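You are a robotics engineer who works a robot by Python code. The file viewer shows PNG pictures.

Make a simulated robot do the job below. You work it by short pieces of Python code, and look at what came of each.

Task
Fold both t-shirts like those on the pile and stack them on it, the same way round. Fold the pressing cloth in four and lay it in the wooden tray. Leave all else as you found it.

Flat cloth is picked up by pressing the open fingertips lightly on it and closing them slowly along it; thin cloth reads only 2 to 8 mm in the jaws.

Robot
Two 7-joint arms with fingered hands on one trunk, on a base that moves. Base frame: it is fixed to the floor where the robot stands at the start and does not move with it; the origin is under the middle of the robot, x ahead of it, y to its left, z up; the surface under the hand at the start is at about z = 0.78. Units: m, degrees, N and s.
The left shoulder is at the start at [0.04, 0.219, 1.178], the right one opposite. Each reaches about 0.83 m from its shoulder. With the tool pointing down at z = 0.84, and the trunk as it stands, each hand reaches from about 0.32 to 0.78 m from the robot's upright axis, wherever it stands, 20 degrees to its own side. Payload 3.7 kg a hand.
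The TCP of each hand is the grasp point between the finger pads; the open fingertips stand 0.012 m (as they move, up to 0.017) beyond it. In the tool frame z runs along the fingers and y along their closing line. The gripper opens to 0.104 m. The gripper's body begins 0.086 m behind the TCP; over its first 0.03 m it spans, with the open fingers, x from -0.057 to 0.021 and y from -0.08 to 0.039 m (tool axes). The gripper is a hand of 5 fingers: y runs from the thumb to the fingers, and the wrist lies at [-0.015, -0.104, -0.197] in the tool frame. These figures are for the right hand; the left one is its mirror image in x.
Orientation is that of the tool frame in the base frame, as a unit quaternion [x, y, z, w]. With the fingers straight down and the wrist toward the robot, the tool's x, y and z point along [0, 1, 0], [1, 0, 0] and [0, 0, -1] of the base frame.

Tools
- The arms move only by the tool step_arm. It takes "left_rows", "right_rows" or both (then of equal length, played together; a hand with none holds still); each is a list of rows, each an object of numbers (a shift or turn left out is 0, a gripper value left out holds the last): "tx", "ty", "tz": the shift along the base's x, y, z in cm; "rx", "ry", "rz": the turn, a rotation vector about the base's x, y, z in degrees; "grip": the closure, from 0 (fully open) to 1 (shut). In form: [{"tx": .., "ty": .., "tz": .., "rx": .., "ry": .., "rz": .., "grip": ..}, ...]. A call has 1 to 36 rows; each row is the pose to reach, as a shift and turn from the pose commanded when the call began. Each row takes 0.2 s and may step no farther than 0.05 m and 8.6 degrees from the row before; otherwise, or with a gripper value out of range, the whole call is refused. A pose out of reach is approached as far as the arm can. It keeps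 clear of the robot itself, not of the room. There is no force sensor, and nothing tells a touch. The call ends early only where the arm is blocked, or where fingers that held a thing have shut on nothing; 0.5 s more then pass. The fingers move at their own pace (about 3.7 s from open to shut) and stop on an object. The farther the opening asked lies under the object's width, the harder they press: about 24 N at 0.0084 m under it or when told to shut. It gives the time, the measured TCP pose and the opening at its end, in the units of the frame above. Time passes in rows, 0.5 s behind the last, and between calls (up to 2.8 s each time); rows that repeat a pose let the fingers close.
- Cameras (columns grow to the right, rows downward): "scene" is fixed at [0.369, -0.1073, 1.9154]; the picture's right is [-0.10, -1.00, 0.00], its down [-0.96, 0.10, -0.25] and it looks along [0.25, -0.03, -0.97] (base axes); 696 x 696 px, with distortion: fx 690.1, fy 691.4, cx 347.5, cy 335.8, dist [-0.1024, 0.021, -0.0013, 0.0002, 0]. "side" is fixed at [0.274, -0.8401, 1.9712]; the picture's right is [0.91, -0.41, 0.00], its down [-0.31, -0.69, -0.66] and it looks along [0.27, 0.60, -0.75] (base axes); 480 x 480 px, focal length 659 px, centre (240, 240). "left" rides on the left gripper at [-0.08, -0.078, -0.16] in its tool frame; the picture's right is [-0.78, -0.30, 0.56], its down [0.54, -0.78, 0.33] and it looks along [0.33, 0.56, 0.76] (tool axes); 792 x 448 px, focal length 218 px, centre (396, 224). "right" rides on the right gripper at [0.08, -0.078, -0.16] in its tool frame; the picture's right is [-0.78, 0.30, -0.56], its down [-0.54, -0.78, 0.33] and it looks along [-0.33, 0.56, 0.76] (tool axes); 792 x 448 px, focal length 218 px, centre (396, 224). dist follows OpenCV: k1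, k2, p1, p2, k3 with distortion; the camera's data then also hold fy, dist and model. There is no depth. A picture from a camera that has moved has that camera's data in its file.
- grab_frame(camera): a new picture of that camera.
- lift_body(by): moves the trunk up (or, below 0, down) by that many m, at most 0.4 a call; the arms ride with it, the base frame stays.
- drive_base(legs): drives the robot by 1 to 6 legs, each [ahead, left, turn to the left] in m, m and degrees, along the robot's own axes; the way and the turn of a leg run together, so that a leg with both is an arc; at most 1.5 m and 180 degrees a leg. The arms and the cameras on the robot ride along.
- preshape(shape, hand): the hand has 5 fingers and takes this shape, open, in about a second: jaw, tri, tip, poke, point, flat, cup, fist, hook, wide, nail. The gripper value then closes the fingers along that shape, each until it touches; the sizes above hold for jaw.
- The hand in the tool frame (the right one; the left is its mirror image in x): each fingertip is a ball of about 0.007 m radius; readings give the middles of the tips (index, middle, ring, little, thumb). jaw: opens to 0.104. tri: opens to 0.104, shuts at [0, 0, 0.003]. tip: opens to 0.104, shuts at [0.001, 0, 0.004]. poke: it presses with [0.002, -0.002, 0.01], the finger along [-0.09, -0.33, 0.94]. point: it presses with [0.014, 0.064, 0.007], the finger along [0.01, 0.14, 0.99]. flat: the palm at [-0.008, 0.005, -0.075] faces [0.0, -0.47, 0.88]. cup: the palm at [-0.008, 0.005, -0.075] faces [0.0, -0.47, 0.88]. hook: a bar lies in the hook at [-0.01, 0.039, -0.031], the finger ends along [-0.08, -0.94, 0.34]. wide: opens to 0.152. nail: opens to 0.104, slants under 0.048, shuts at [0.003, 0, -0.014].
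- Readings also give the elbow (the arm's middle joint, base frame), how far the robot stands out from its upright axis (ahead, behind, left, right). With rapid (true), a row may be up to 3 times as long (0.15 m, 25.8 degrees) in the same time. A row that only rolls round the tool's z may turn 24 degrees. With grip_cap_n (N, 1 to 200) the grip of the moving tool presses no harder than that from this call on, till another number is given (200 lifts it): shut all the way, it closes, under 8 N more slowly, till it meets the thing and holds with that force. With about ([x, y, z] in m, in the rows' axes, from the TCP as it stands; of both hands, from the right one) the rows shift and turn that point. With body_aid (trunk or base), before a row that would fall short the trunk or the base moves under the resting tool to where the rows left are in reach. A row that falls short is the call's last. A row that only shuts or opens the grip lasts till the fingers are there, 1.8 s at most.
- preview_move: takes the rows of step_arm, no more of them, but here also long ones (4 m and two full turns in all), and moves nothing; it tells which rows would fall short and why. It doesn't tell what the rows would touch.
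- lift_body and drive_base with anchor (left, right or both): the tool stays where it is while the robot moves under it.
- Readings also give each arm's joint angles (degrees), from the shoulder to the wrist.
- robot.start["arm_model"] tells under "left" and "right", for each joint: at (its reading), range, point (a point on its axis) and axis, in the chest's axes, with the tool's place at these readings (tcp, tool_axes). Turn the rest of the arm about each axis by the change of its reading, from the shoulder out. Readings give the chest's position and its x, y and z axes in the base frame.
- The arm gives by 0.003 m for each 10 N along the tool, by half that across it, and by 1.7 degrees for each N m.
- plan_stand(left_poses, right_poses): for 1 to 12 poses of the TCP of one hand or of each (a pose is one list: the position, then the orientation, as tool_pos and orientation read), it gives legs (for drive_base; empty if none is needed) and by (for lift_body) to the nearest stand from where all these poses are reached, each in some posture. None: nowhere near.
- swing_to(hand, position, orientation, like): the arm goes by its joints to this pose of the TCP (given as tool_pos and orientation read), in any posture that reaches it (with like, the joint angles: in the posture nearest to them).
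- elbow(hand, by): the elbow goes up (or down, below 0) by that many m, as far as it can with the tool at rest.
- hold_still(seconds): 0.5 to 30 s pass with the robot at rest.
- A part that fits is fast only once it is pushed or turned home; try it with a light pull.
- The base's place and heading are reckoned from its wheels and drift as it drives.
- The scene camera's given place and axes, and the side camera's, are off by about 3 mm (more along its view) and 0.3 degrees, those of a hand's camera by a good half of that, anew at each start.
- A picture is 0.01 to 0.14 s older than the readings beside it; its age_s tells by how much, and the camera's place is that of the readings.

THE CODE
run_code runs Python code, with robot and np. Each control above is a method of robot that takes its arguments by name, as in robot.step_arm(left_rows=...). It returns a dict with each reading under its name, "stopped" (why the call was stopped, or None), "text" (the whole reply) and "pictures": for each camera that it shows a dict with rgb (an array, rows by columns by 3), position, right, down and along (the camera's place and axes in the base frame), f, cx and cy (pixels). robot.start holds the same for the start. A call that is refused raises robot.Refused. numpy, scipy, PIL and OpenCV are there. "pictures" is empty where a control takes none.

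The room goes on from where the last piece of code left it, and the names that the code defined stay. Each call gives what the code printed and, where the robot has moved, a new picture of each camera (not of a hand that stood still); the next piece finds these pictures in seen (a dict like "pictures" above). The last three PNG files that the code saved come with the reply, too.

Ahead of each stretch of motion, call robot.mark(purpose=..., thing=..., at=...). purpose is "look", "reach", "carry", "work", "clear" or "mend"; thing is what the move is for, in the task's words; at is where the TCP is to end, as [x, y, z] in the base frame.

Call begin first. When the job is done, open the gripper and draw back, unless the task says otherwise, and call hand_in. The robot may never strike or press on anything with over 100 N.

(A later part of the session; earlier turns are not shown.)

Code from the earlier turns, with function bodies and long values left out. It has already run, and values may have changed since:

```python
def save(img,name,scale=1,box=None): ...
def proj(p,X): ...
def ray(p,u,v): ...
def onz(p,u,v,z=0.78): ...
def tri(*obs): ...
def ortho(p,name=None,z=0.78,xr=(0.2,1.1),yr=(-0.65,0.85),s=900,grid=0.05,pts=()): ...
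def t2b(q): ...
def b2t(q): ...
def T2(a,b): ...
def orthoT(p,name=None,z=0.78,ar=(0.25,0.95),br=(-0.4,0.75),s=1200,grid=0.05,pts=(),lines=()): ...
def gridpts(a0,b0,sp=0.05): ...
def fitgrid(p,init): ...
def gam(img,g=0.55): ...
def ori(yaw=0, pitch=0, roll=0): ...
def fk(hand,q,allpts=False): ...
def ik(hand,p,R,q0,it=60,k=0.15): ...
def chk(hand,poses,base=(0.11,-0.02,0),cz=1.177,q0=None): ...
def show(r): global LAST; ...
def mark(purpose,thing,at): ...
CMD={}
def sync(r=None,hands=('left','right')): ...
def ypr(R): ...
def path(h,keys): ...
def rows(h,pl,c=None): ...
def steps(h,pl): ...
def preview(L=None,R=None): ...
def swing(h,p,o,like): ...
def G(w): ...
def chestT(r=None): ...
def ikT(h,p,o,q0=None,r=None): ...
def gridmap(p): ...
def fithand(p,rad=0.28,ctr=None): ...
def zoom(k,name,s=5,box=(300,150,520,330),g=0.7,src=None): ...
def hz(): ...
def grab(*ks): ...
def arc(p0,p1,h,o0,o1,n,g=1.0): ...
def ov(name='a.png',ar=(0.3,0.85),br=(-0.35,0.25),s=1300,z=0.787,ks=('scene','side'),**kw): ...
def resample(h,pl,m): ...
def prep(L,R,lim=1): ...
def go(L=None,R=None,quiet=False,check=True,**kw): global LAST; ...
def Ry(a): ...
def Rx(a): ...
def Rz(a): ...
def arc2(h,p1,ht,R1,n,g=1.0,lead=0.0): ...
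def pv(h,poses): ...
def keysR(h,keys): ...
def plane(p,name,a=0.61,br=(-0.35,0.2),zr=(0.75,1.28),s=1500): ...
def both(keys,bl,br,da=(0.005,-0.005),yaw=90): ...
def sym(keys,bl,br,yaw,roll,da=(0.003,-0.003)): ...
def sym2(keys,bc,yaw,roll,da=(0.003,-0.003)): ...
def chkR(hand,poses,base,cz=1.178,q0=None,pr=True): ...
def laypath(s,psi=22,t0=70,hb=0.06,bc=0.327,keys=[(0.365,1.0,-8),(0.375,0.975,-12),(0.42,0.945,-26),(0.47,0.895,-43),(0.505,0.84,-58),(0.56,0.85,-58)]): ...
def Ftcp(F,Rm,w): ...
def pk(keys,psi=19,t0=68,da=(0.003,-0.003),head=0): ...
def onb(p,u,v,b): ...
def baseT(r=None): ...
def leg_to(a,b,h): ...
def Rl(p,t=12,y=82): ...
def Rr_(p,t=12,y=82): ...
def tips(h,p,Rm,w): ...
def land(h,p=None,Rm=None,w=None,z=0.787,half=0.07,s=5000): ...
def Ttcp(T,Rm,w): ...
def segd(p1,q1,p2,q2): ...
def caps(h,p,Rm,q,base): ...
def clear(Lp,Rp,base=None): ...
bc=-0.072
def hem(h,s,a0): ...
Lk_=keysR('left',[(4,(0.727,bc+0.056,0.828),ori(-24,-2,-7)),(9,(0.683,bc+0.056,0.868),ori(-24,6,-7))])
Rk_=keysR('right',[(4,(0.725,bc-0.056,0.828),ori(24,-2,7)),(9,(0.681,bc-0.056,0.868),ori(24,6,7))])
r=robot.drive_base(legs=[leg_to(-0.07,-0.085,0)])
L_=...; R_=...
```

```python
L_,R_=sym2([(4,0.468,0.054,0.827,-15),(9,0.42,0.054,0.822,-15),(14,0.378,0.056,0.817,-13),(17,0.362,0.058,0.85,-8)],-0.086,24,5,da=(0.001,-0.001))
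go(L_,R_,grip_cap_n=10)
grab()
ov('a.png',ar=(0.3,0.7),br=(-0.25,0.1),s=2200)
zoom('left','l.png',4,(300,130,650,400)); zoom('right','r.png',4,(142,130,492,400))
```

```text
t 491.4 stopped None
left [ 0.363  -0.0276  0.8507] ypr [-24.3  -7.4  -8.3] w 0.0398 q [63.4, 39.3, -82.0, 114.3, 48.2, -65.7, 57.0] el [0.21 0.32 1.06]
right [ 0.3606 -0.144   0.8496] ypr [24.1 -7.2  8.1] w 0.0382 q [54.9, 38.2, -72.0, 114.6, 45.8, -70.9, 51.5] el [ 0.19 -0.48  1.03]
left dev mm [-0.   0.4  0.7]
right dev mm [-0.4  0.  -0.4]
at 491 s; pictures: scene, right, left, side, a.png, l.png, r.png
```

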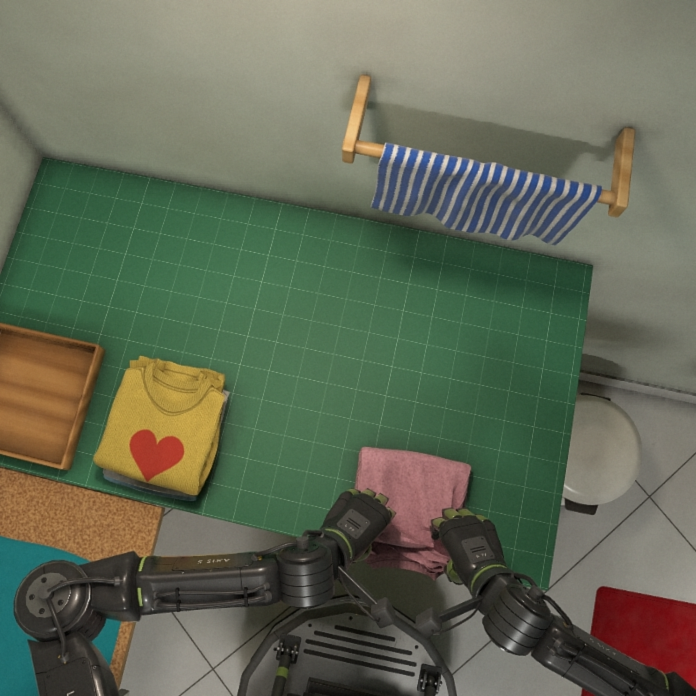

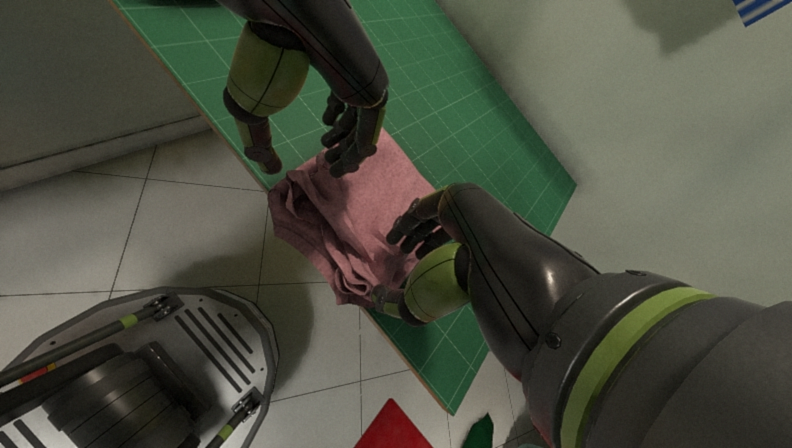

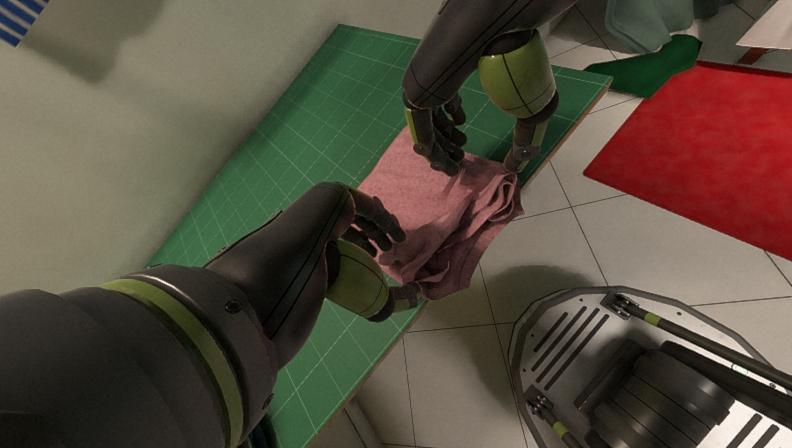

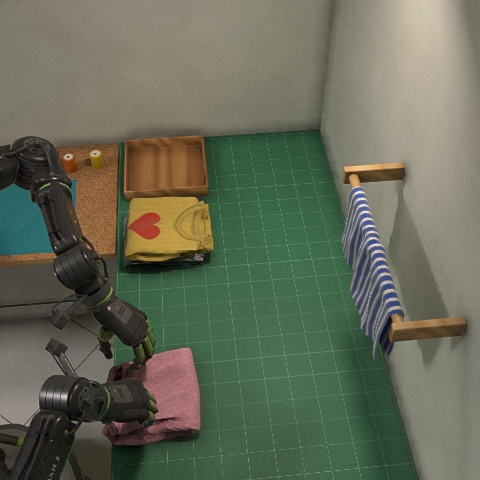

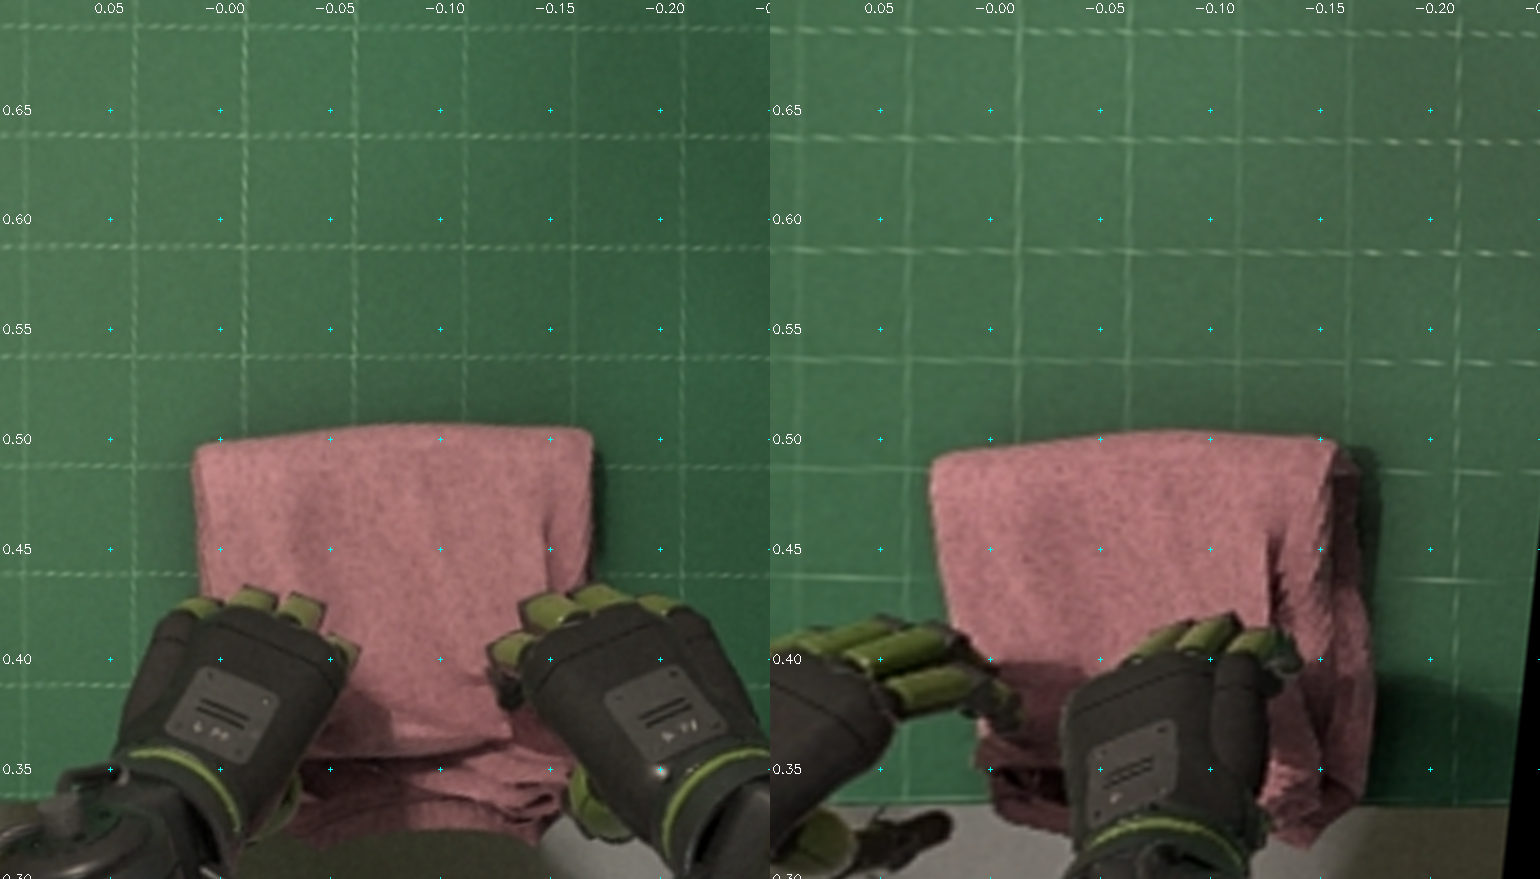

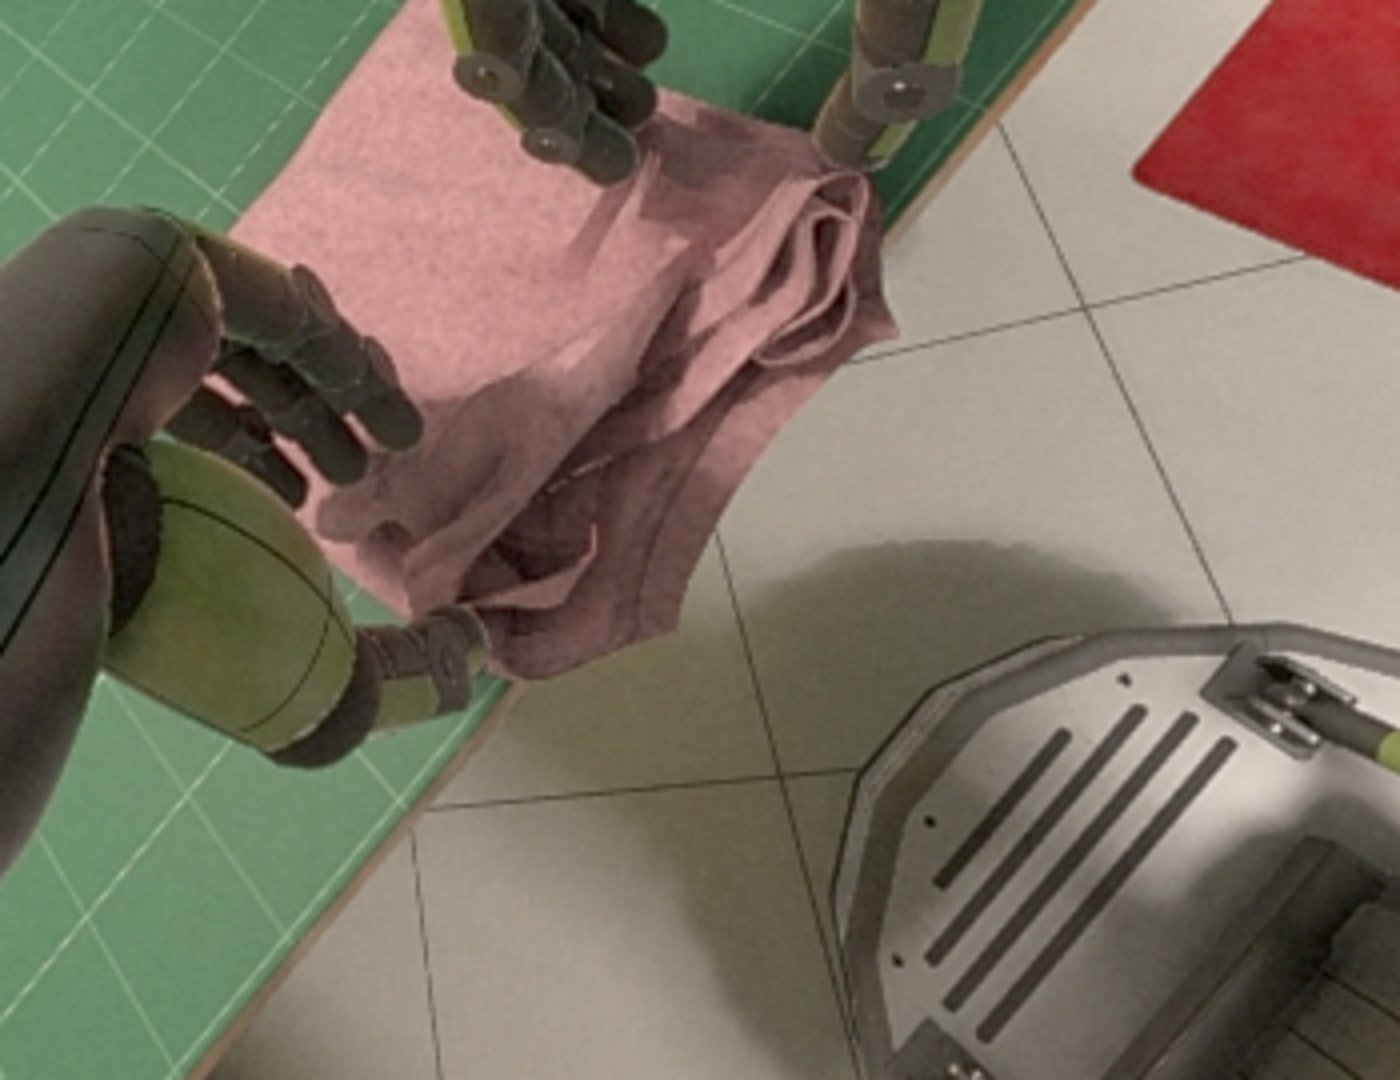

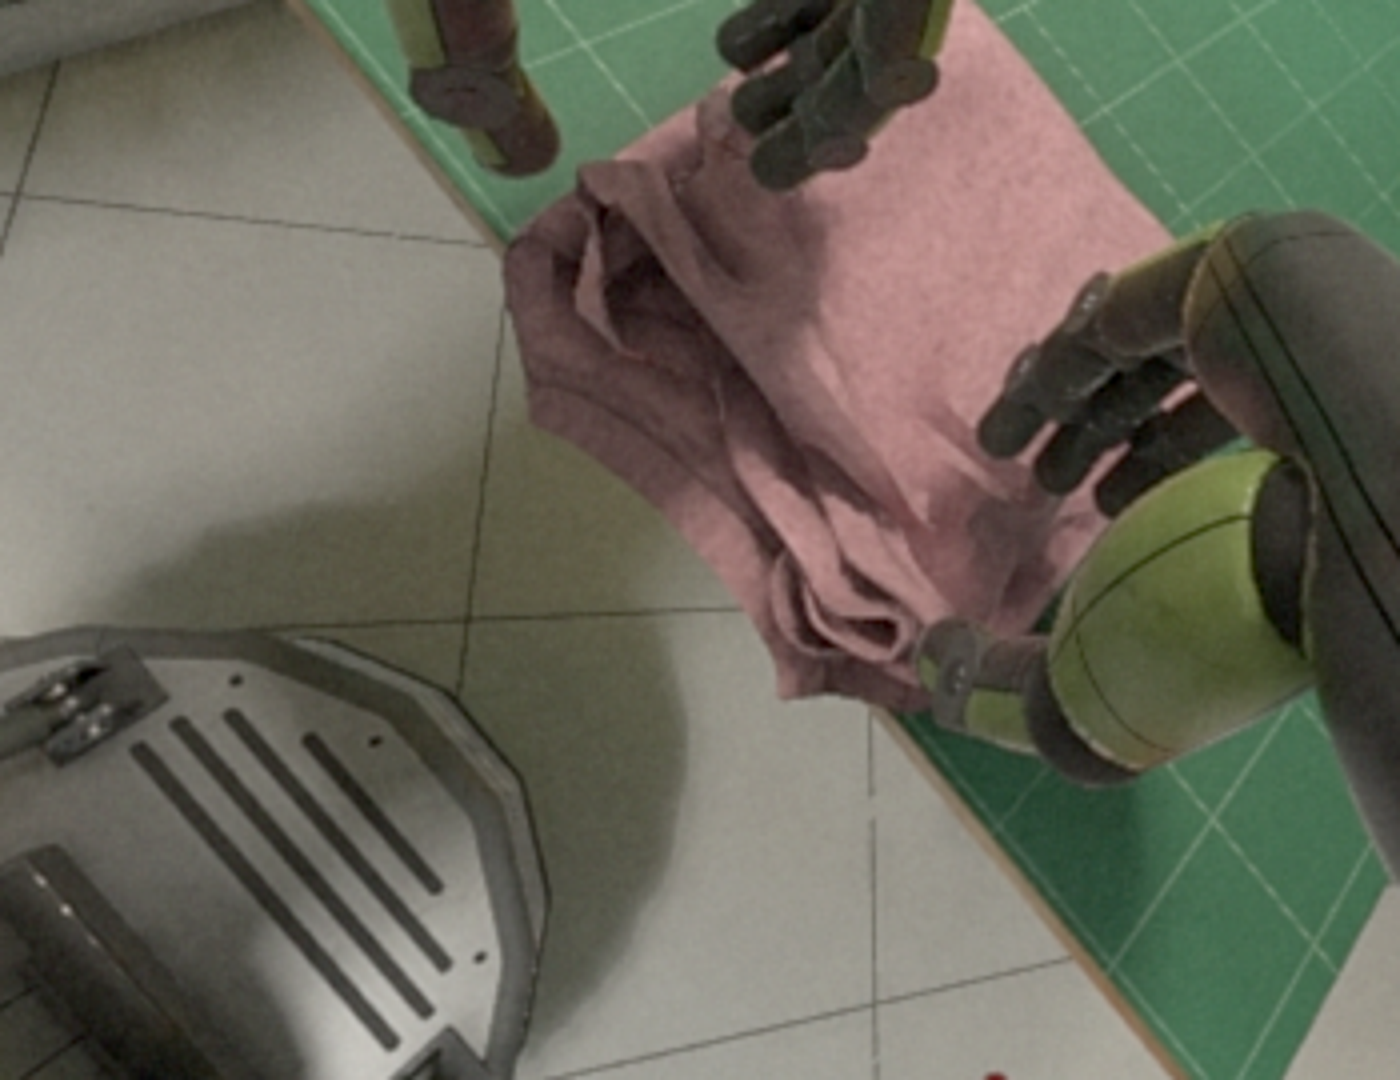

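```python
pl,pr=seen['left'],seen['right']
def tl(l,r): 
    X,e=tri((pl,300+l[0]/4-.4,130+l[1]/4-.4),(pr,142+r[0]/4-.4,130+r[1]/4-.4)); print(b2t(X).round(4),e)
tl((410,555),(582,165)); tl((860,178),(915,640)); tl((675,632),(530,420)); tl((897,335),(782,697)); tl((695,280),(915,540)); tl((595,530),(635,357)); tl((760,358),(780,560))
plane(seen['side'],'d.png') if False else None
zoom('side','d.png',8,(85,325,215,460))
```

```text
[ 0.3484 -0.0289  0.8583] [0.0081, 0.0081]
[ 0.338  -0.1492  0.8389] [0.0014, 0.0014]
[ 0.3147 -0.0474  0.7741] [0.0028, 0.0028]
[ 0.319  -0.1466  0.7751] [0.0029, 0.0029]
[ 0.3856 -0.1425  0.7385] [0.0014, 0.0014]
[ 0.3403 -0.0552  0.8035] [0.0036, 0.0036]
[ 0.3383 -0.1175  0.7919] [0.0036, 0.0036]
at 491 s; pictures: d.png
```

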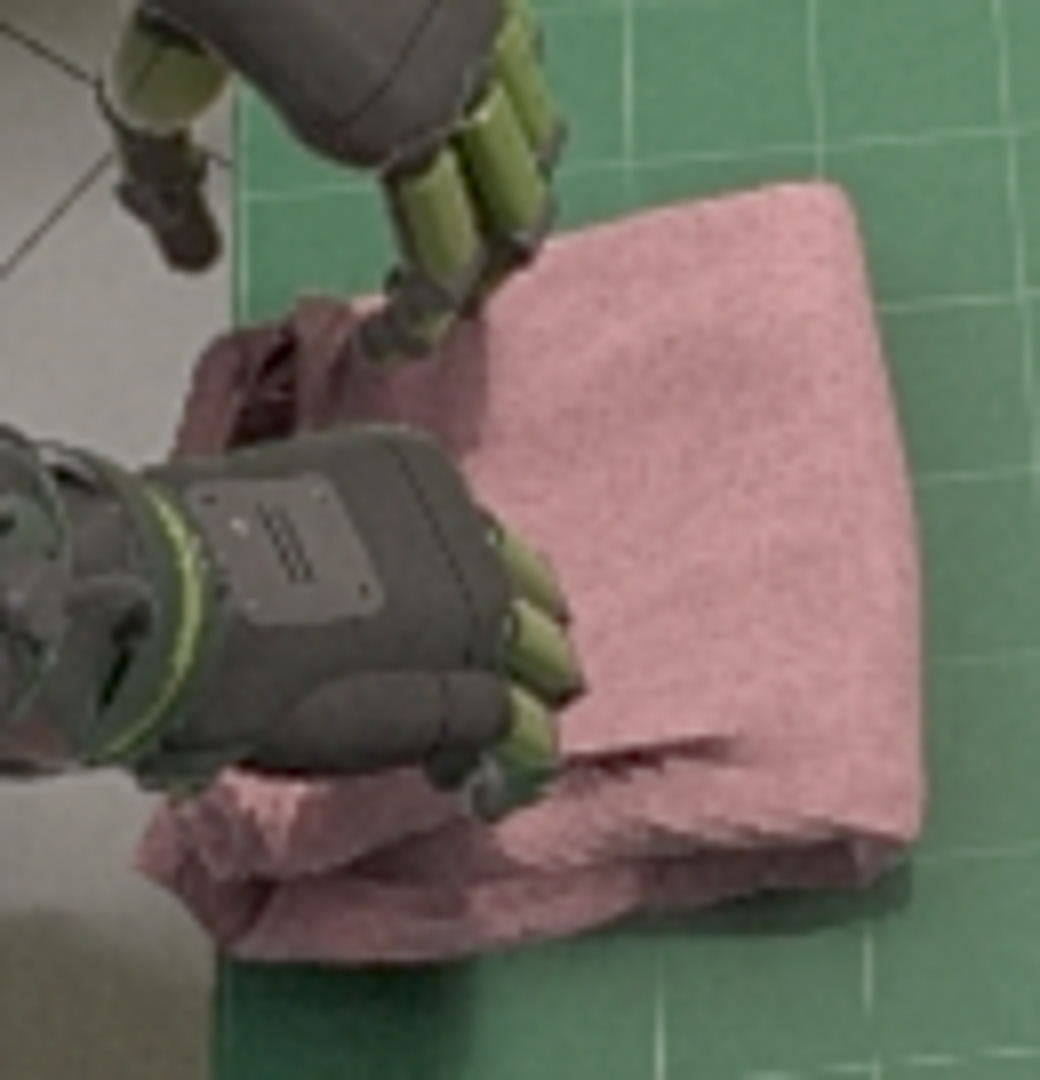

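```python
mark('work','pink t-shirt (press hem flat at the table edge)',(0.31,-0.094,0.80))
bc=-0.094
def FK(h,keys):
    s=1 if h=='left' else -1
    return keysR(h,[(k[0],Ftcp((k[1]+s*0.001,bc+s*k[2],k[3]),ori(-s*k[6],k[4],0),k[5]),ori(-s*k[6],k[4],0),G(k[5])) for k in keys])
print([tips(h,CMD[h]['p'],CMD[h]['R'],0.038) for h in ('left','right')])
ks=[(4,0.364,0.05,0.838,2,0.052,22),(8,0.354,0.051,0.822,12,0.068,21),(12,0.349,0.052,0.8045,22,0.08,20)]
L_,R_=FK('left',ks),FK('right',ks); clear(L_,R_)
go(L_,R_,grip_cap_n=12)
grab()
ov('a.png',ar=(0.22,0.6),br=(-0.25,0.1),s=2200)
zoom('left','l.png',4,(300,130,650,400)); zoom('right','r.png',4,(142,130,492,400))
```

```text
[[array([ 0.38349134, -0.04435405,  0.84362426]), array([ 0.39010631, -0.02888288,  0.84119838]), array([ 0.39702716, -0.01400329,  0.84284146]), array([ 0.33805307, -0.01725697,  0.85048811])], [array([ 0.38149134, -0.12764595,  0.84362426]), array([ 0.38810631, -0.14311712,  0.84119838]), array([ 0.39502716, -0.15799671,  0.84284146]), array([ 0.33605307, -0.15474303,  0.85048811])]]
0 0.012 ('cam', 'cam') err 0.000 0.000 | 1 0.005 ('cam', 'cam') err 0.000 0.000 | 2 -0.002 ('cam', 'cam') err 0.000 0.000 | 3 -0.005 ('cam', 'cam') err 0.000 0.000 | 4 -0.002 ('cam', 'cam') err 0.000 0.000 | 5 0.004 ('cam', 'cam') err 0.000 0.000 | 6 0.011 ('cam', 'cam') err 0.000 0.000 | 7 0.017 ('cam', 'cam') err 0.000 0.000 | 8 0.021 ('cam', 'cam') err 0.000 0.000 | 9 0.026 ('cam', 'cam') err 0.000 0.000 | 10 0.030 ('cam', 'cam') err 0.000 0.000 | 11 0.031 ('cam', 'cam') err 0.000 0.000 | t 494.2 stopped None
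left [ 0.3077 -0.0263  0.7912] ypr [-19.8  22.1   0. ] w 0.0774 q [41.1, 42.2, -95.3, 126.0, -22.0, -68.9, 86.0] el [0.14 0.33 0.99]
right [ 0.3051 -0.1617  0.7912] ypr [20.1 22.2  0. ] w 0.0781 q [29.2, 46.4, -82.2, 127.3, -22.6, -61.9, 77.8] el [ 0.09 -0.52  0.97]
left dev mm [0.  0.3 0.6]
right dev mm [-0.5 -0.3  0.6]
at 494 s; pictures: scene, right, left, side, a.png, l.png, r.png
```

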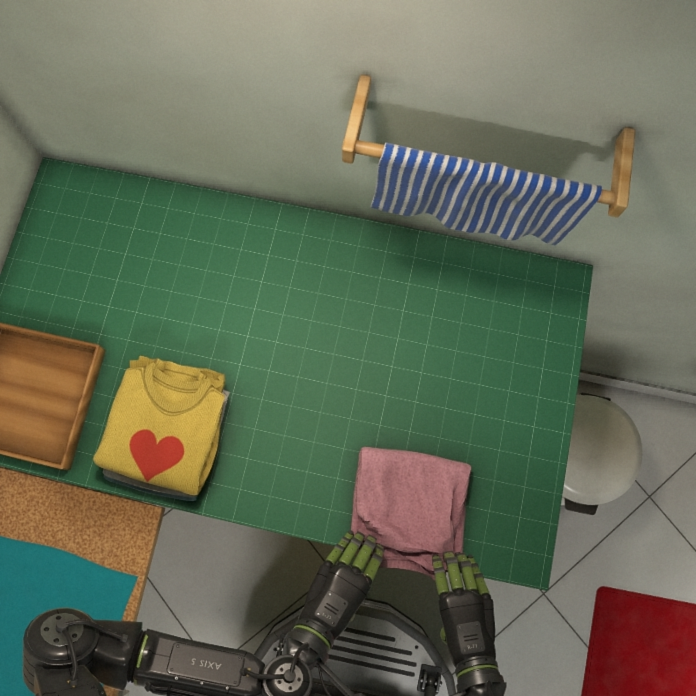

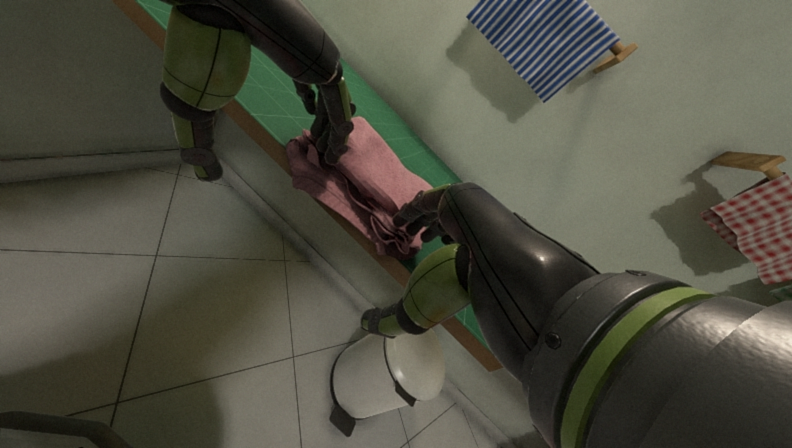

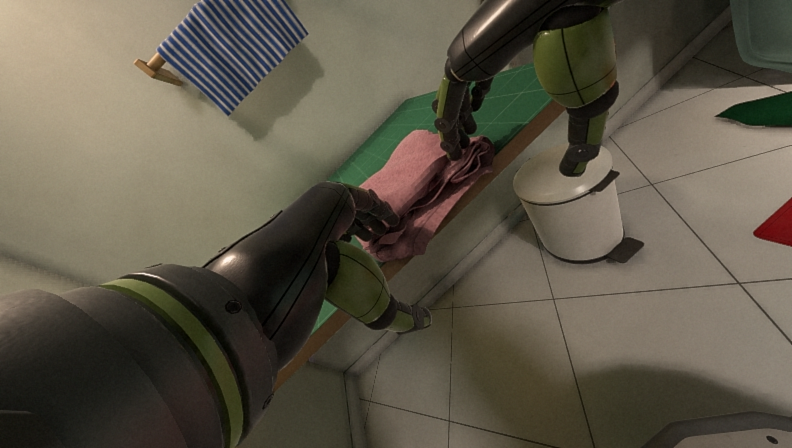

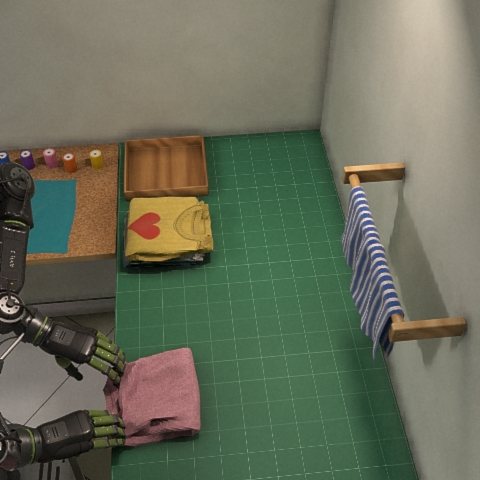

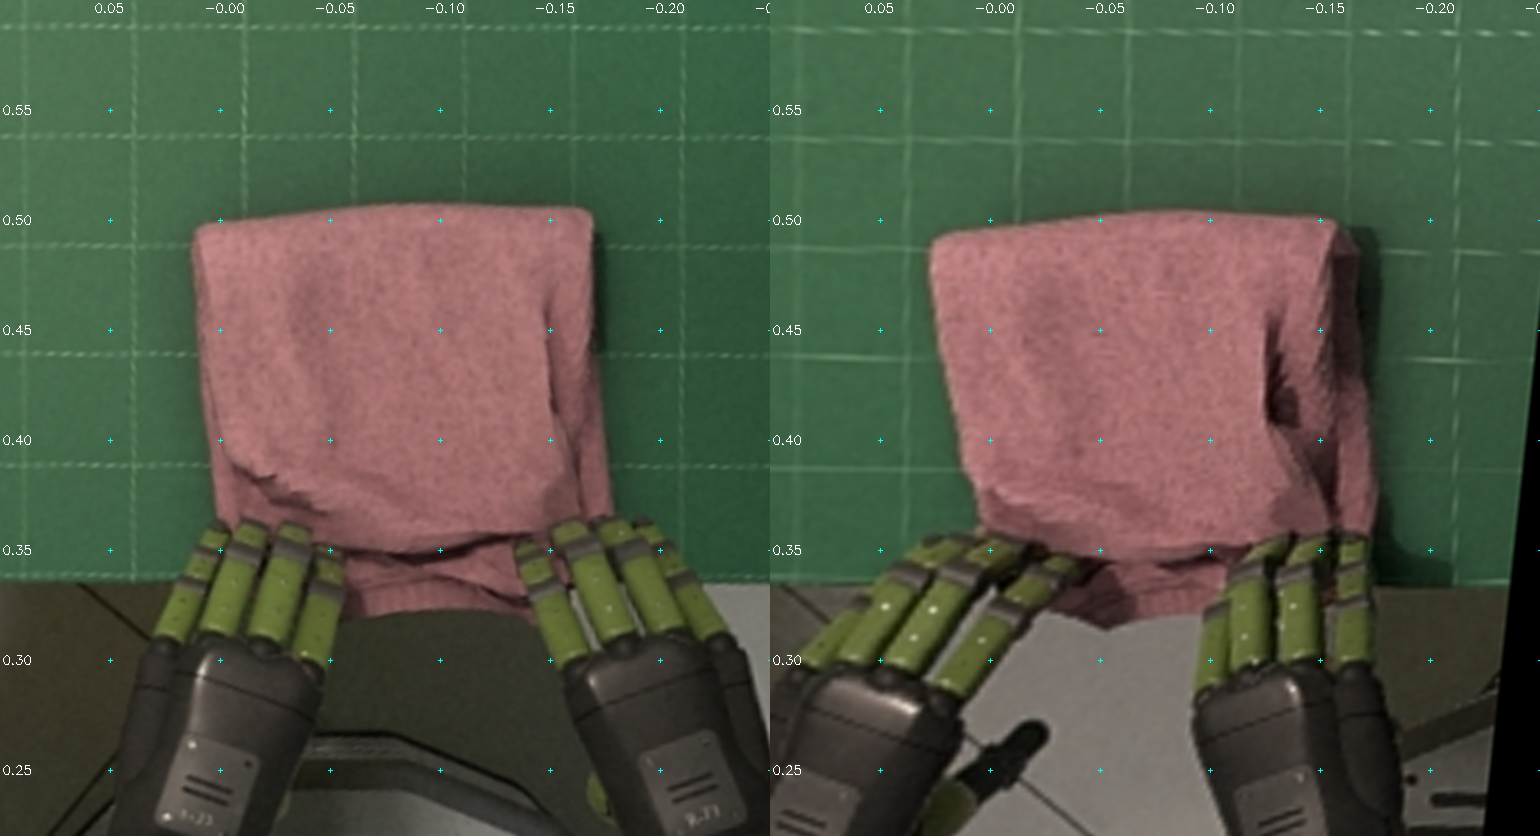

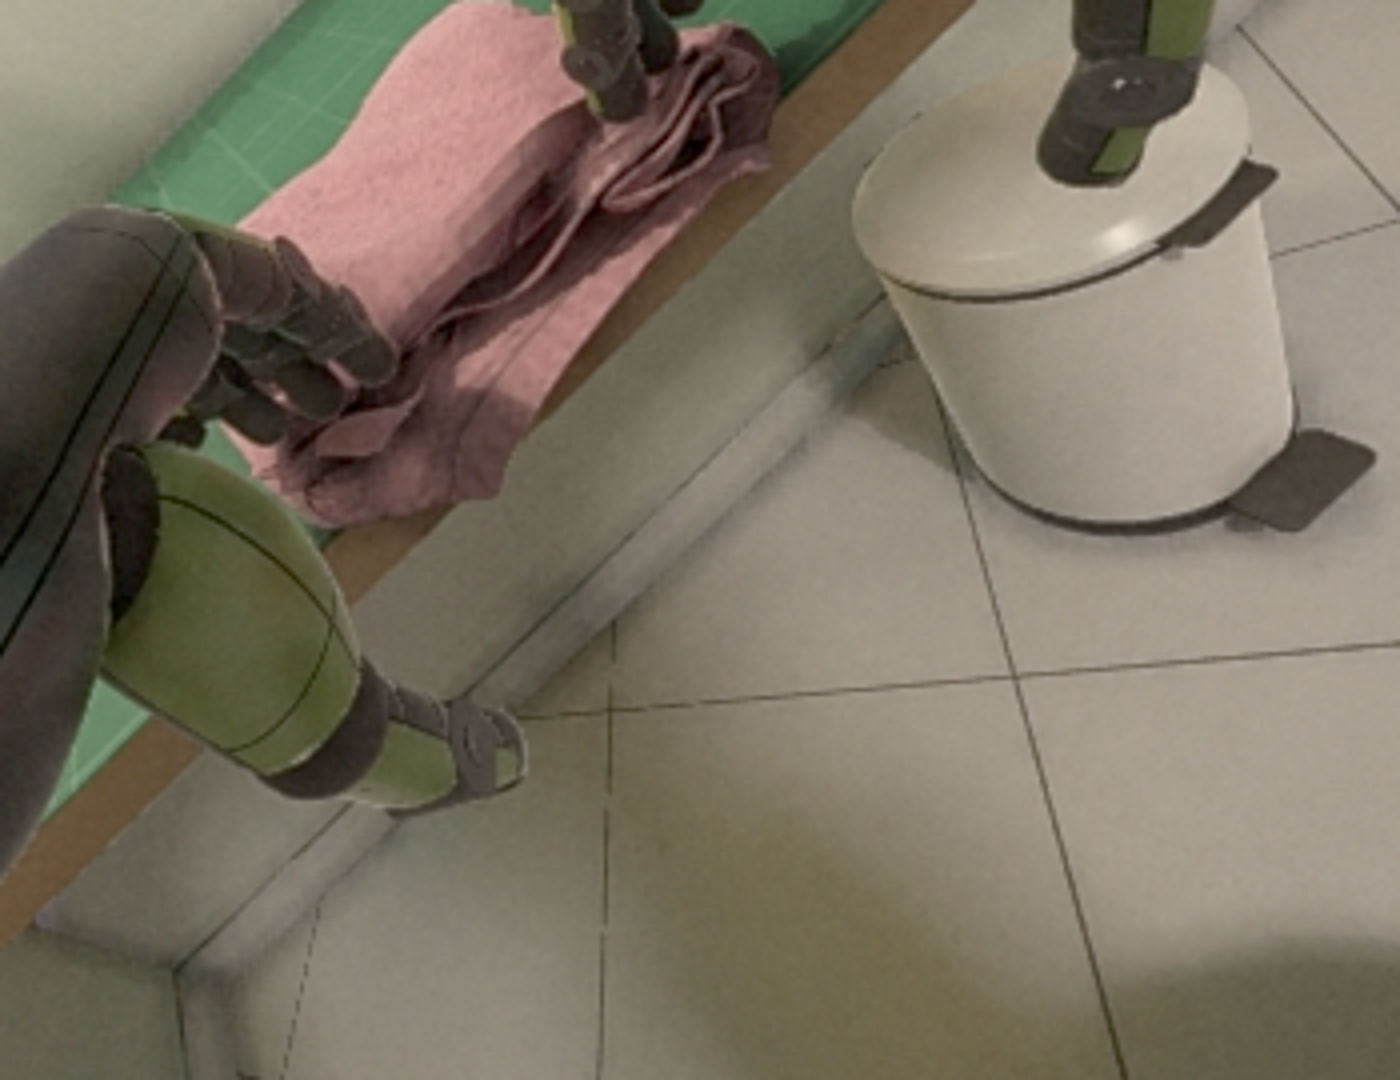

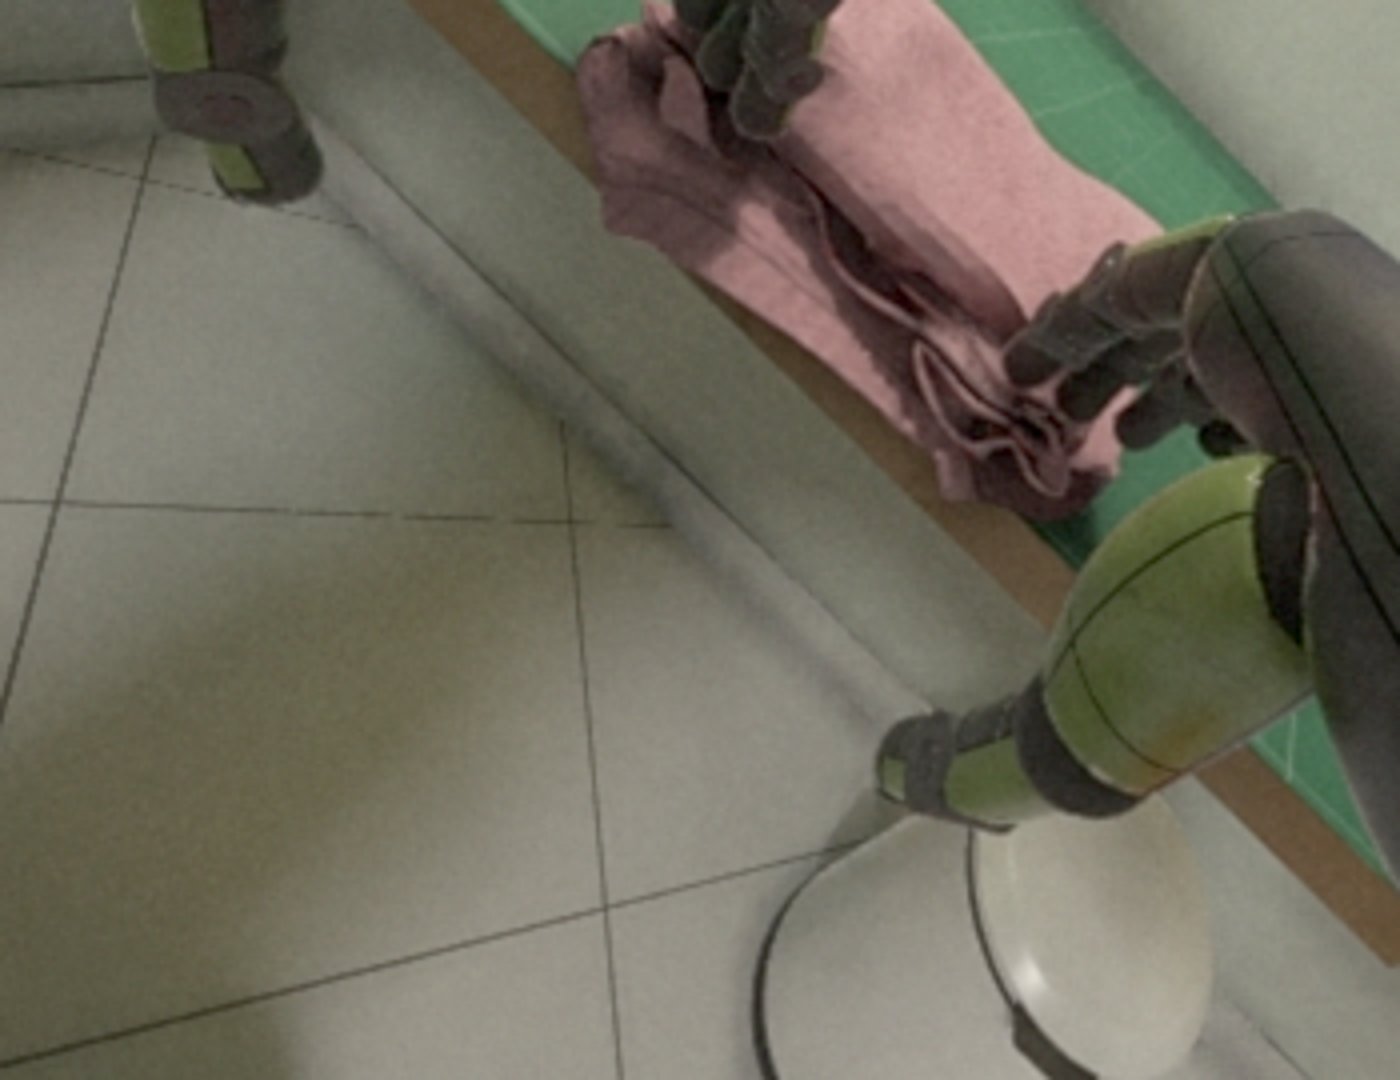

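```python
mark('work','pink t-shirt (draw over the table edge)',(0.305,-0.094,0.785))
kl=[(3,0.355,0.052,0.832,20,0.08,20),(6,0.379,0.053,0.83,16,0.08,20),(9,0.379,0.053,0.806,16,0.08,20),(15,0.346,0.053,0.8055,24,0.08,20)]
kr=[(3,0.355,0.052,0.832,20,0.08,20),(6,0.385,0.053,0.83,16,0.08,20),(9,0.385,0.053,0.806,16,0.08,20),(15,0.346,0.053,0.8055,24,0.08,20)]
L_,R_=FK('left',kl),FK('right',kr)
go(L_,R_,grip_cap_n=12)
grab()
ov('a.png',ar=(0.22,0.6),br=(-0.25,0.1),s=2200)
zoom('left','l.png',4,(300,100,650,370)); zoom('right','r.png',4,(142,100,492,370))
```

```text
t 497.8 stopped None
left [ 0.3051 -0.0255  0.7905] ypr [-19.9  24.1   0.1] w 0.0776 q [39.5, 42.7, -95.6, 125.9, -26.1, -68.4, 87.2] el [0.13 0.34 0.99]
right [ 0.3029 -0.162   0.7905] ypr [20.  23.8  0.3] w 0.0781 q [26.5, 46.7, -80.9, 127.1, -26.1, -60.5, 78.7] el [ 0.08 -0.52  0.97]
left dev mm [-0.   0.3  0.5]
right dev mm [-0.2  0.3  0.5]
at 498 s; pictures: scene, side, a.png, l.png, r.png
```

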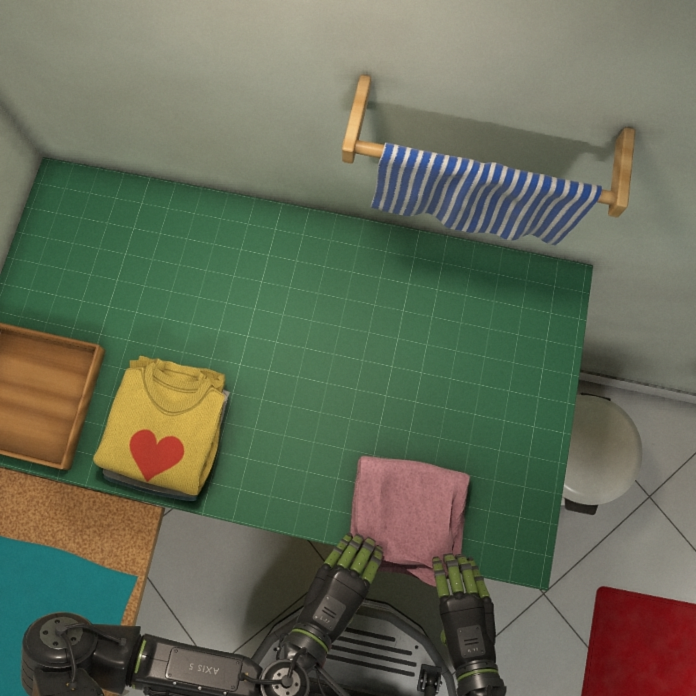

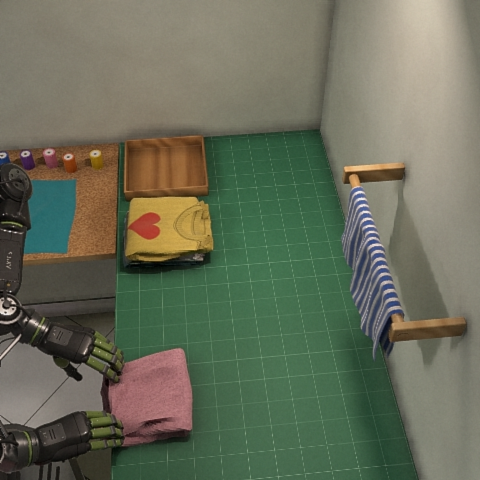

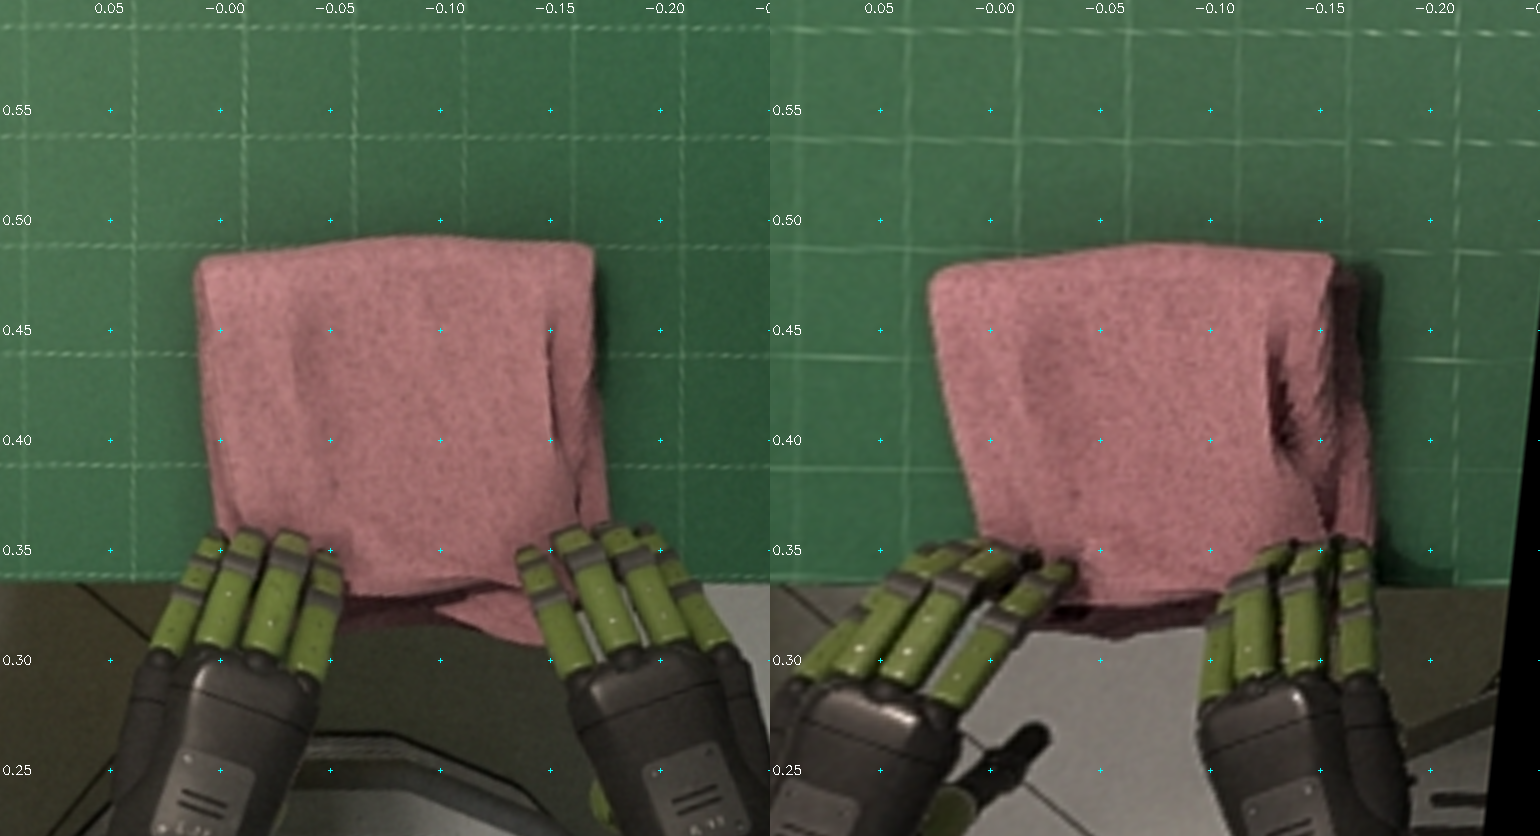

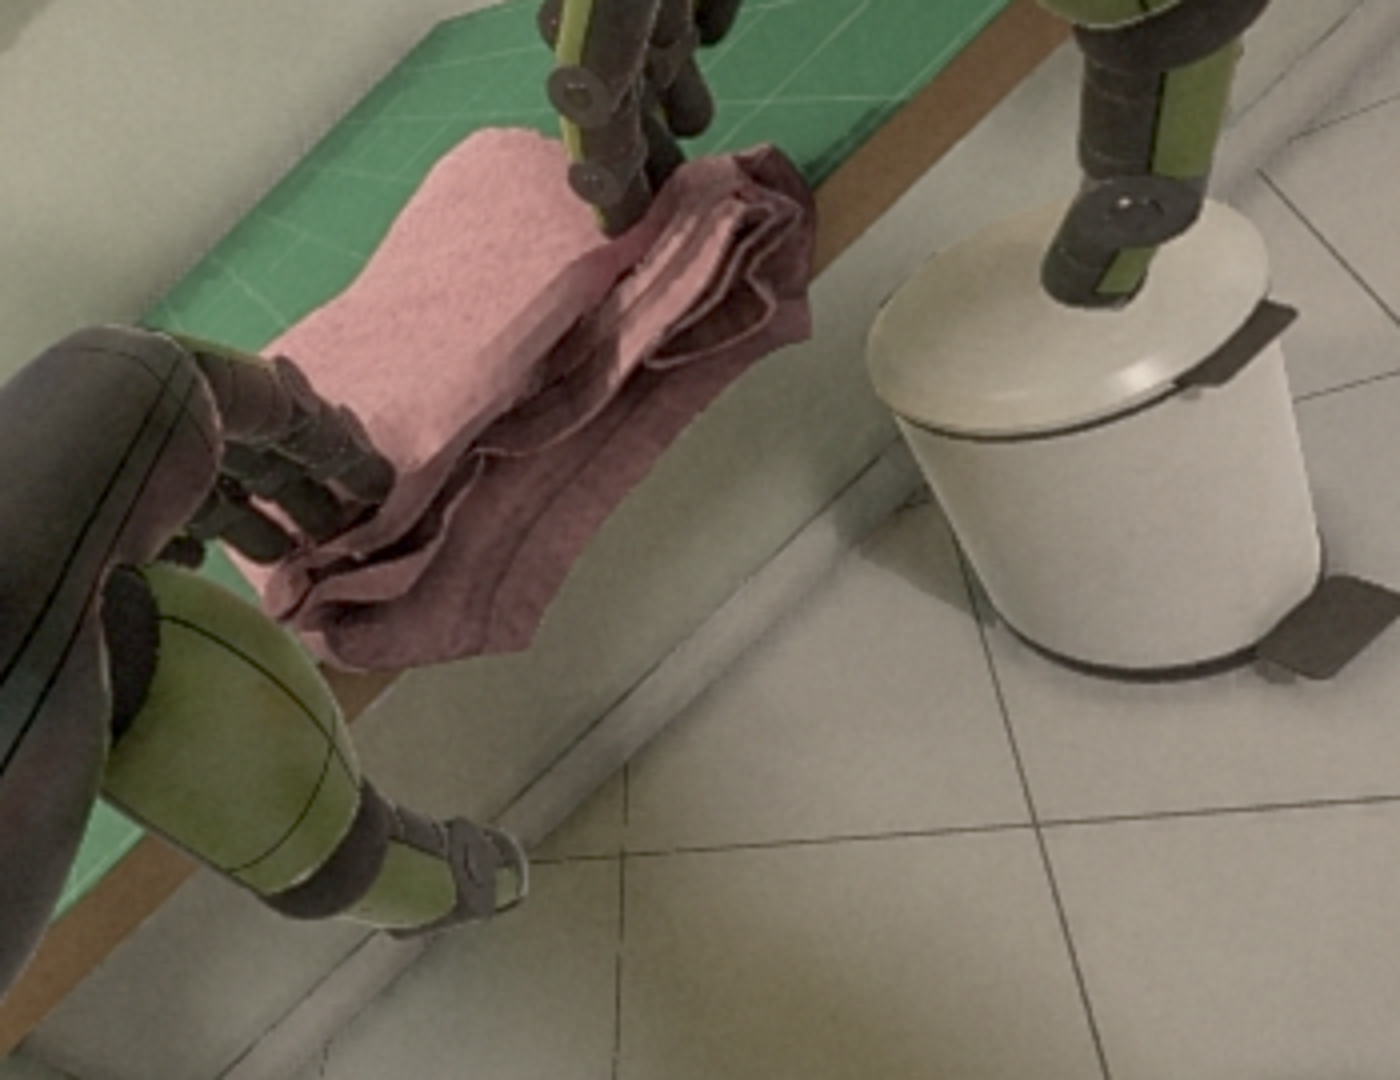

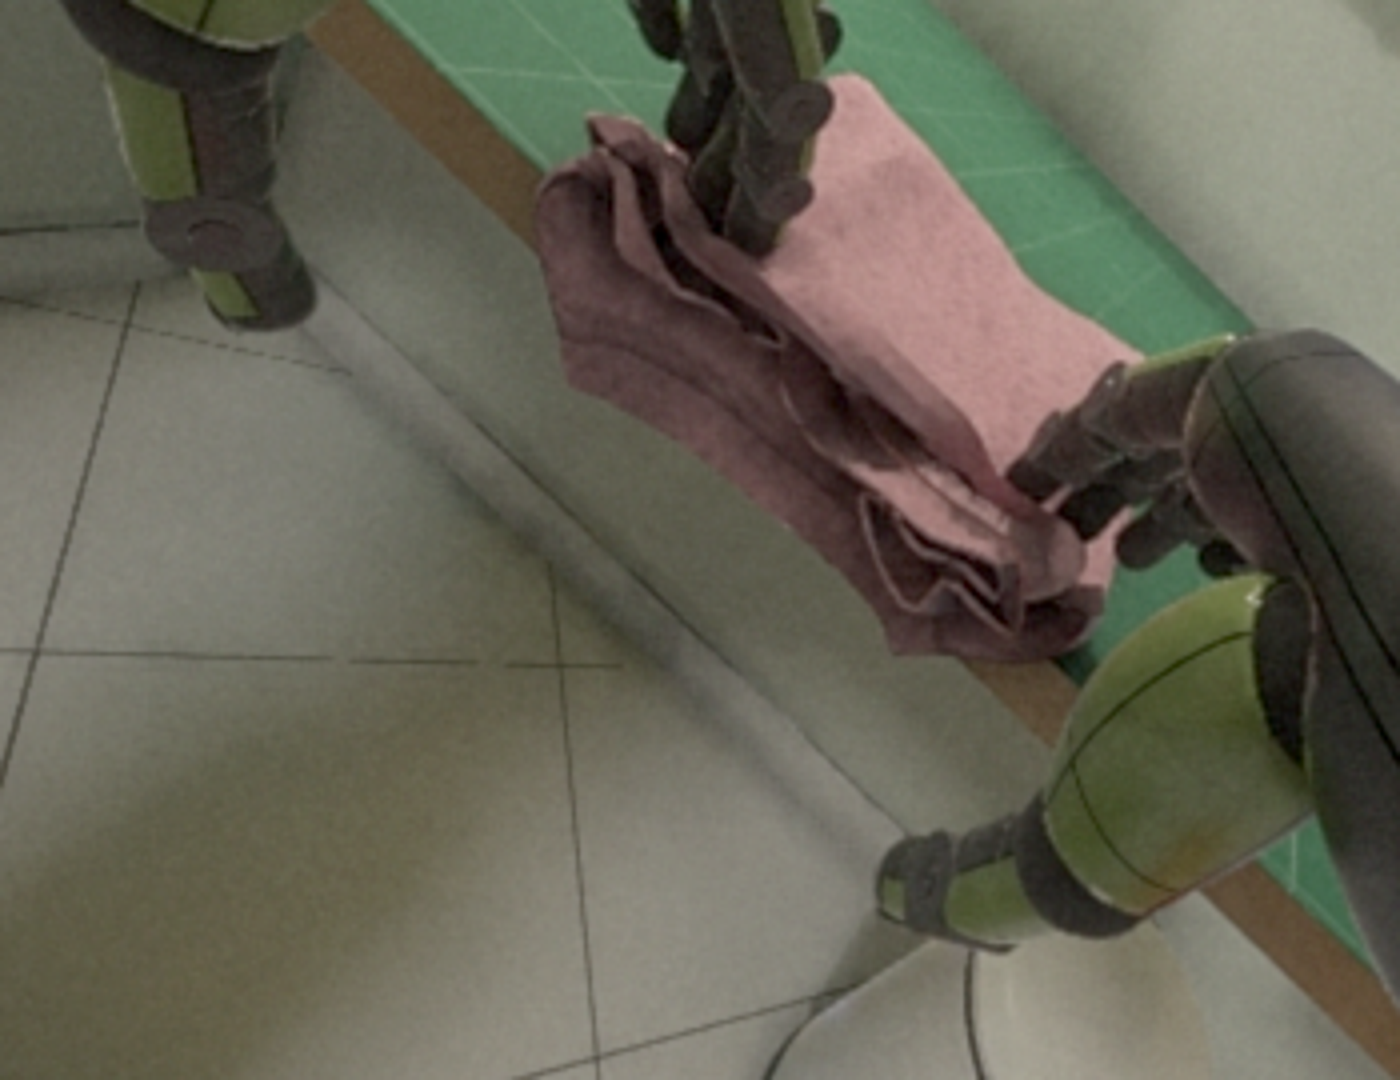

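```python
pl,pr=seen['left'],seen['right']
def tl(l,r,y0=100): 
    X,e=tri((pl,300+l[0]/4-.4,y0+l[1]/4-.4),(pr,142+r[0]/4-.4,y0+r[1]/4-.4)); print(b2t(X).round(4),e)
tl((528,648),(568,385)); tl((808,338),(893,655)); tl((650,362),(862,497)); tl((482,458),(783,342)); tl((275,612),(590,120))
# table edge in hand coordinates
for p,uvs in ((pl,[(300+60/4,100+912/4),(300+1000/4,100+10/4)]),(pr,[(142+372/4,100+8/4),(142+1390/4,100+935/4)])):
    for uv in uvs: print(b2t(onz(p,*uv,z=0.783)).round(4))
zoom('side','d.png',8,(85,325,215,460))
```

```text
[ 0.3098 -0.0452  0.76  ] [0.0032, 0.0032]
[ 0.3176 -0.1459  0.7628] [0.0031, 0.0031]
[ 0.3248 -0.1135  0.7851] [0.0028, 0.0028]
[ 0.3428 -0.07    0.7888] [0.0019, 0.0019]
[ 0.3274 -0.009   0.8059] [0.0029, 0.0029]
[0.339 0.092 0.783]
[ 0.3362 -0.2367  0.783 ]
[0.3267 0.0518 0.783 ]
[ 0.348  -0.2985  0.783 ]
at 498 s; pictures: d.png
```

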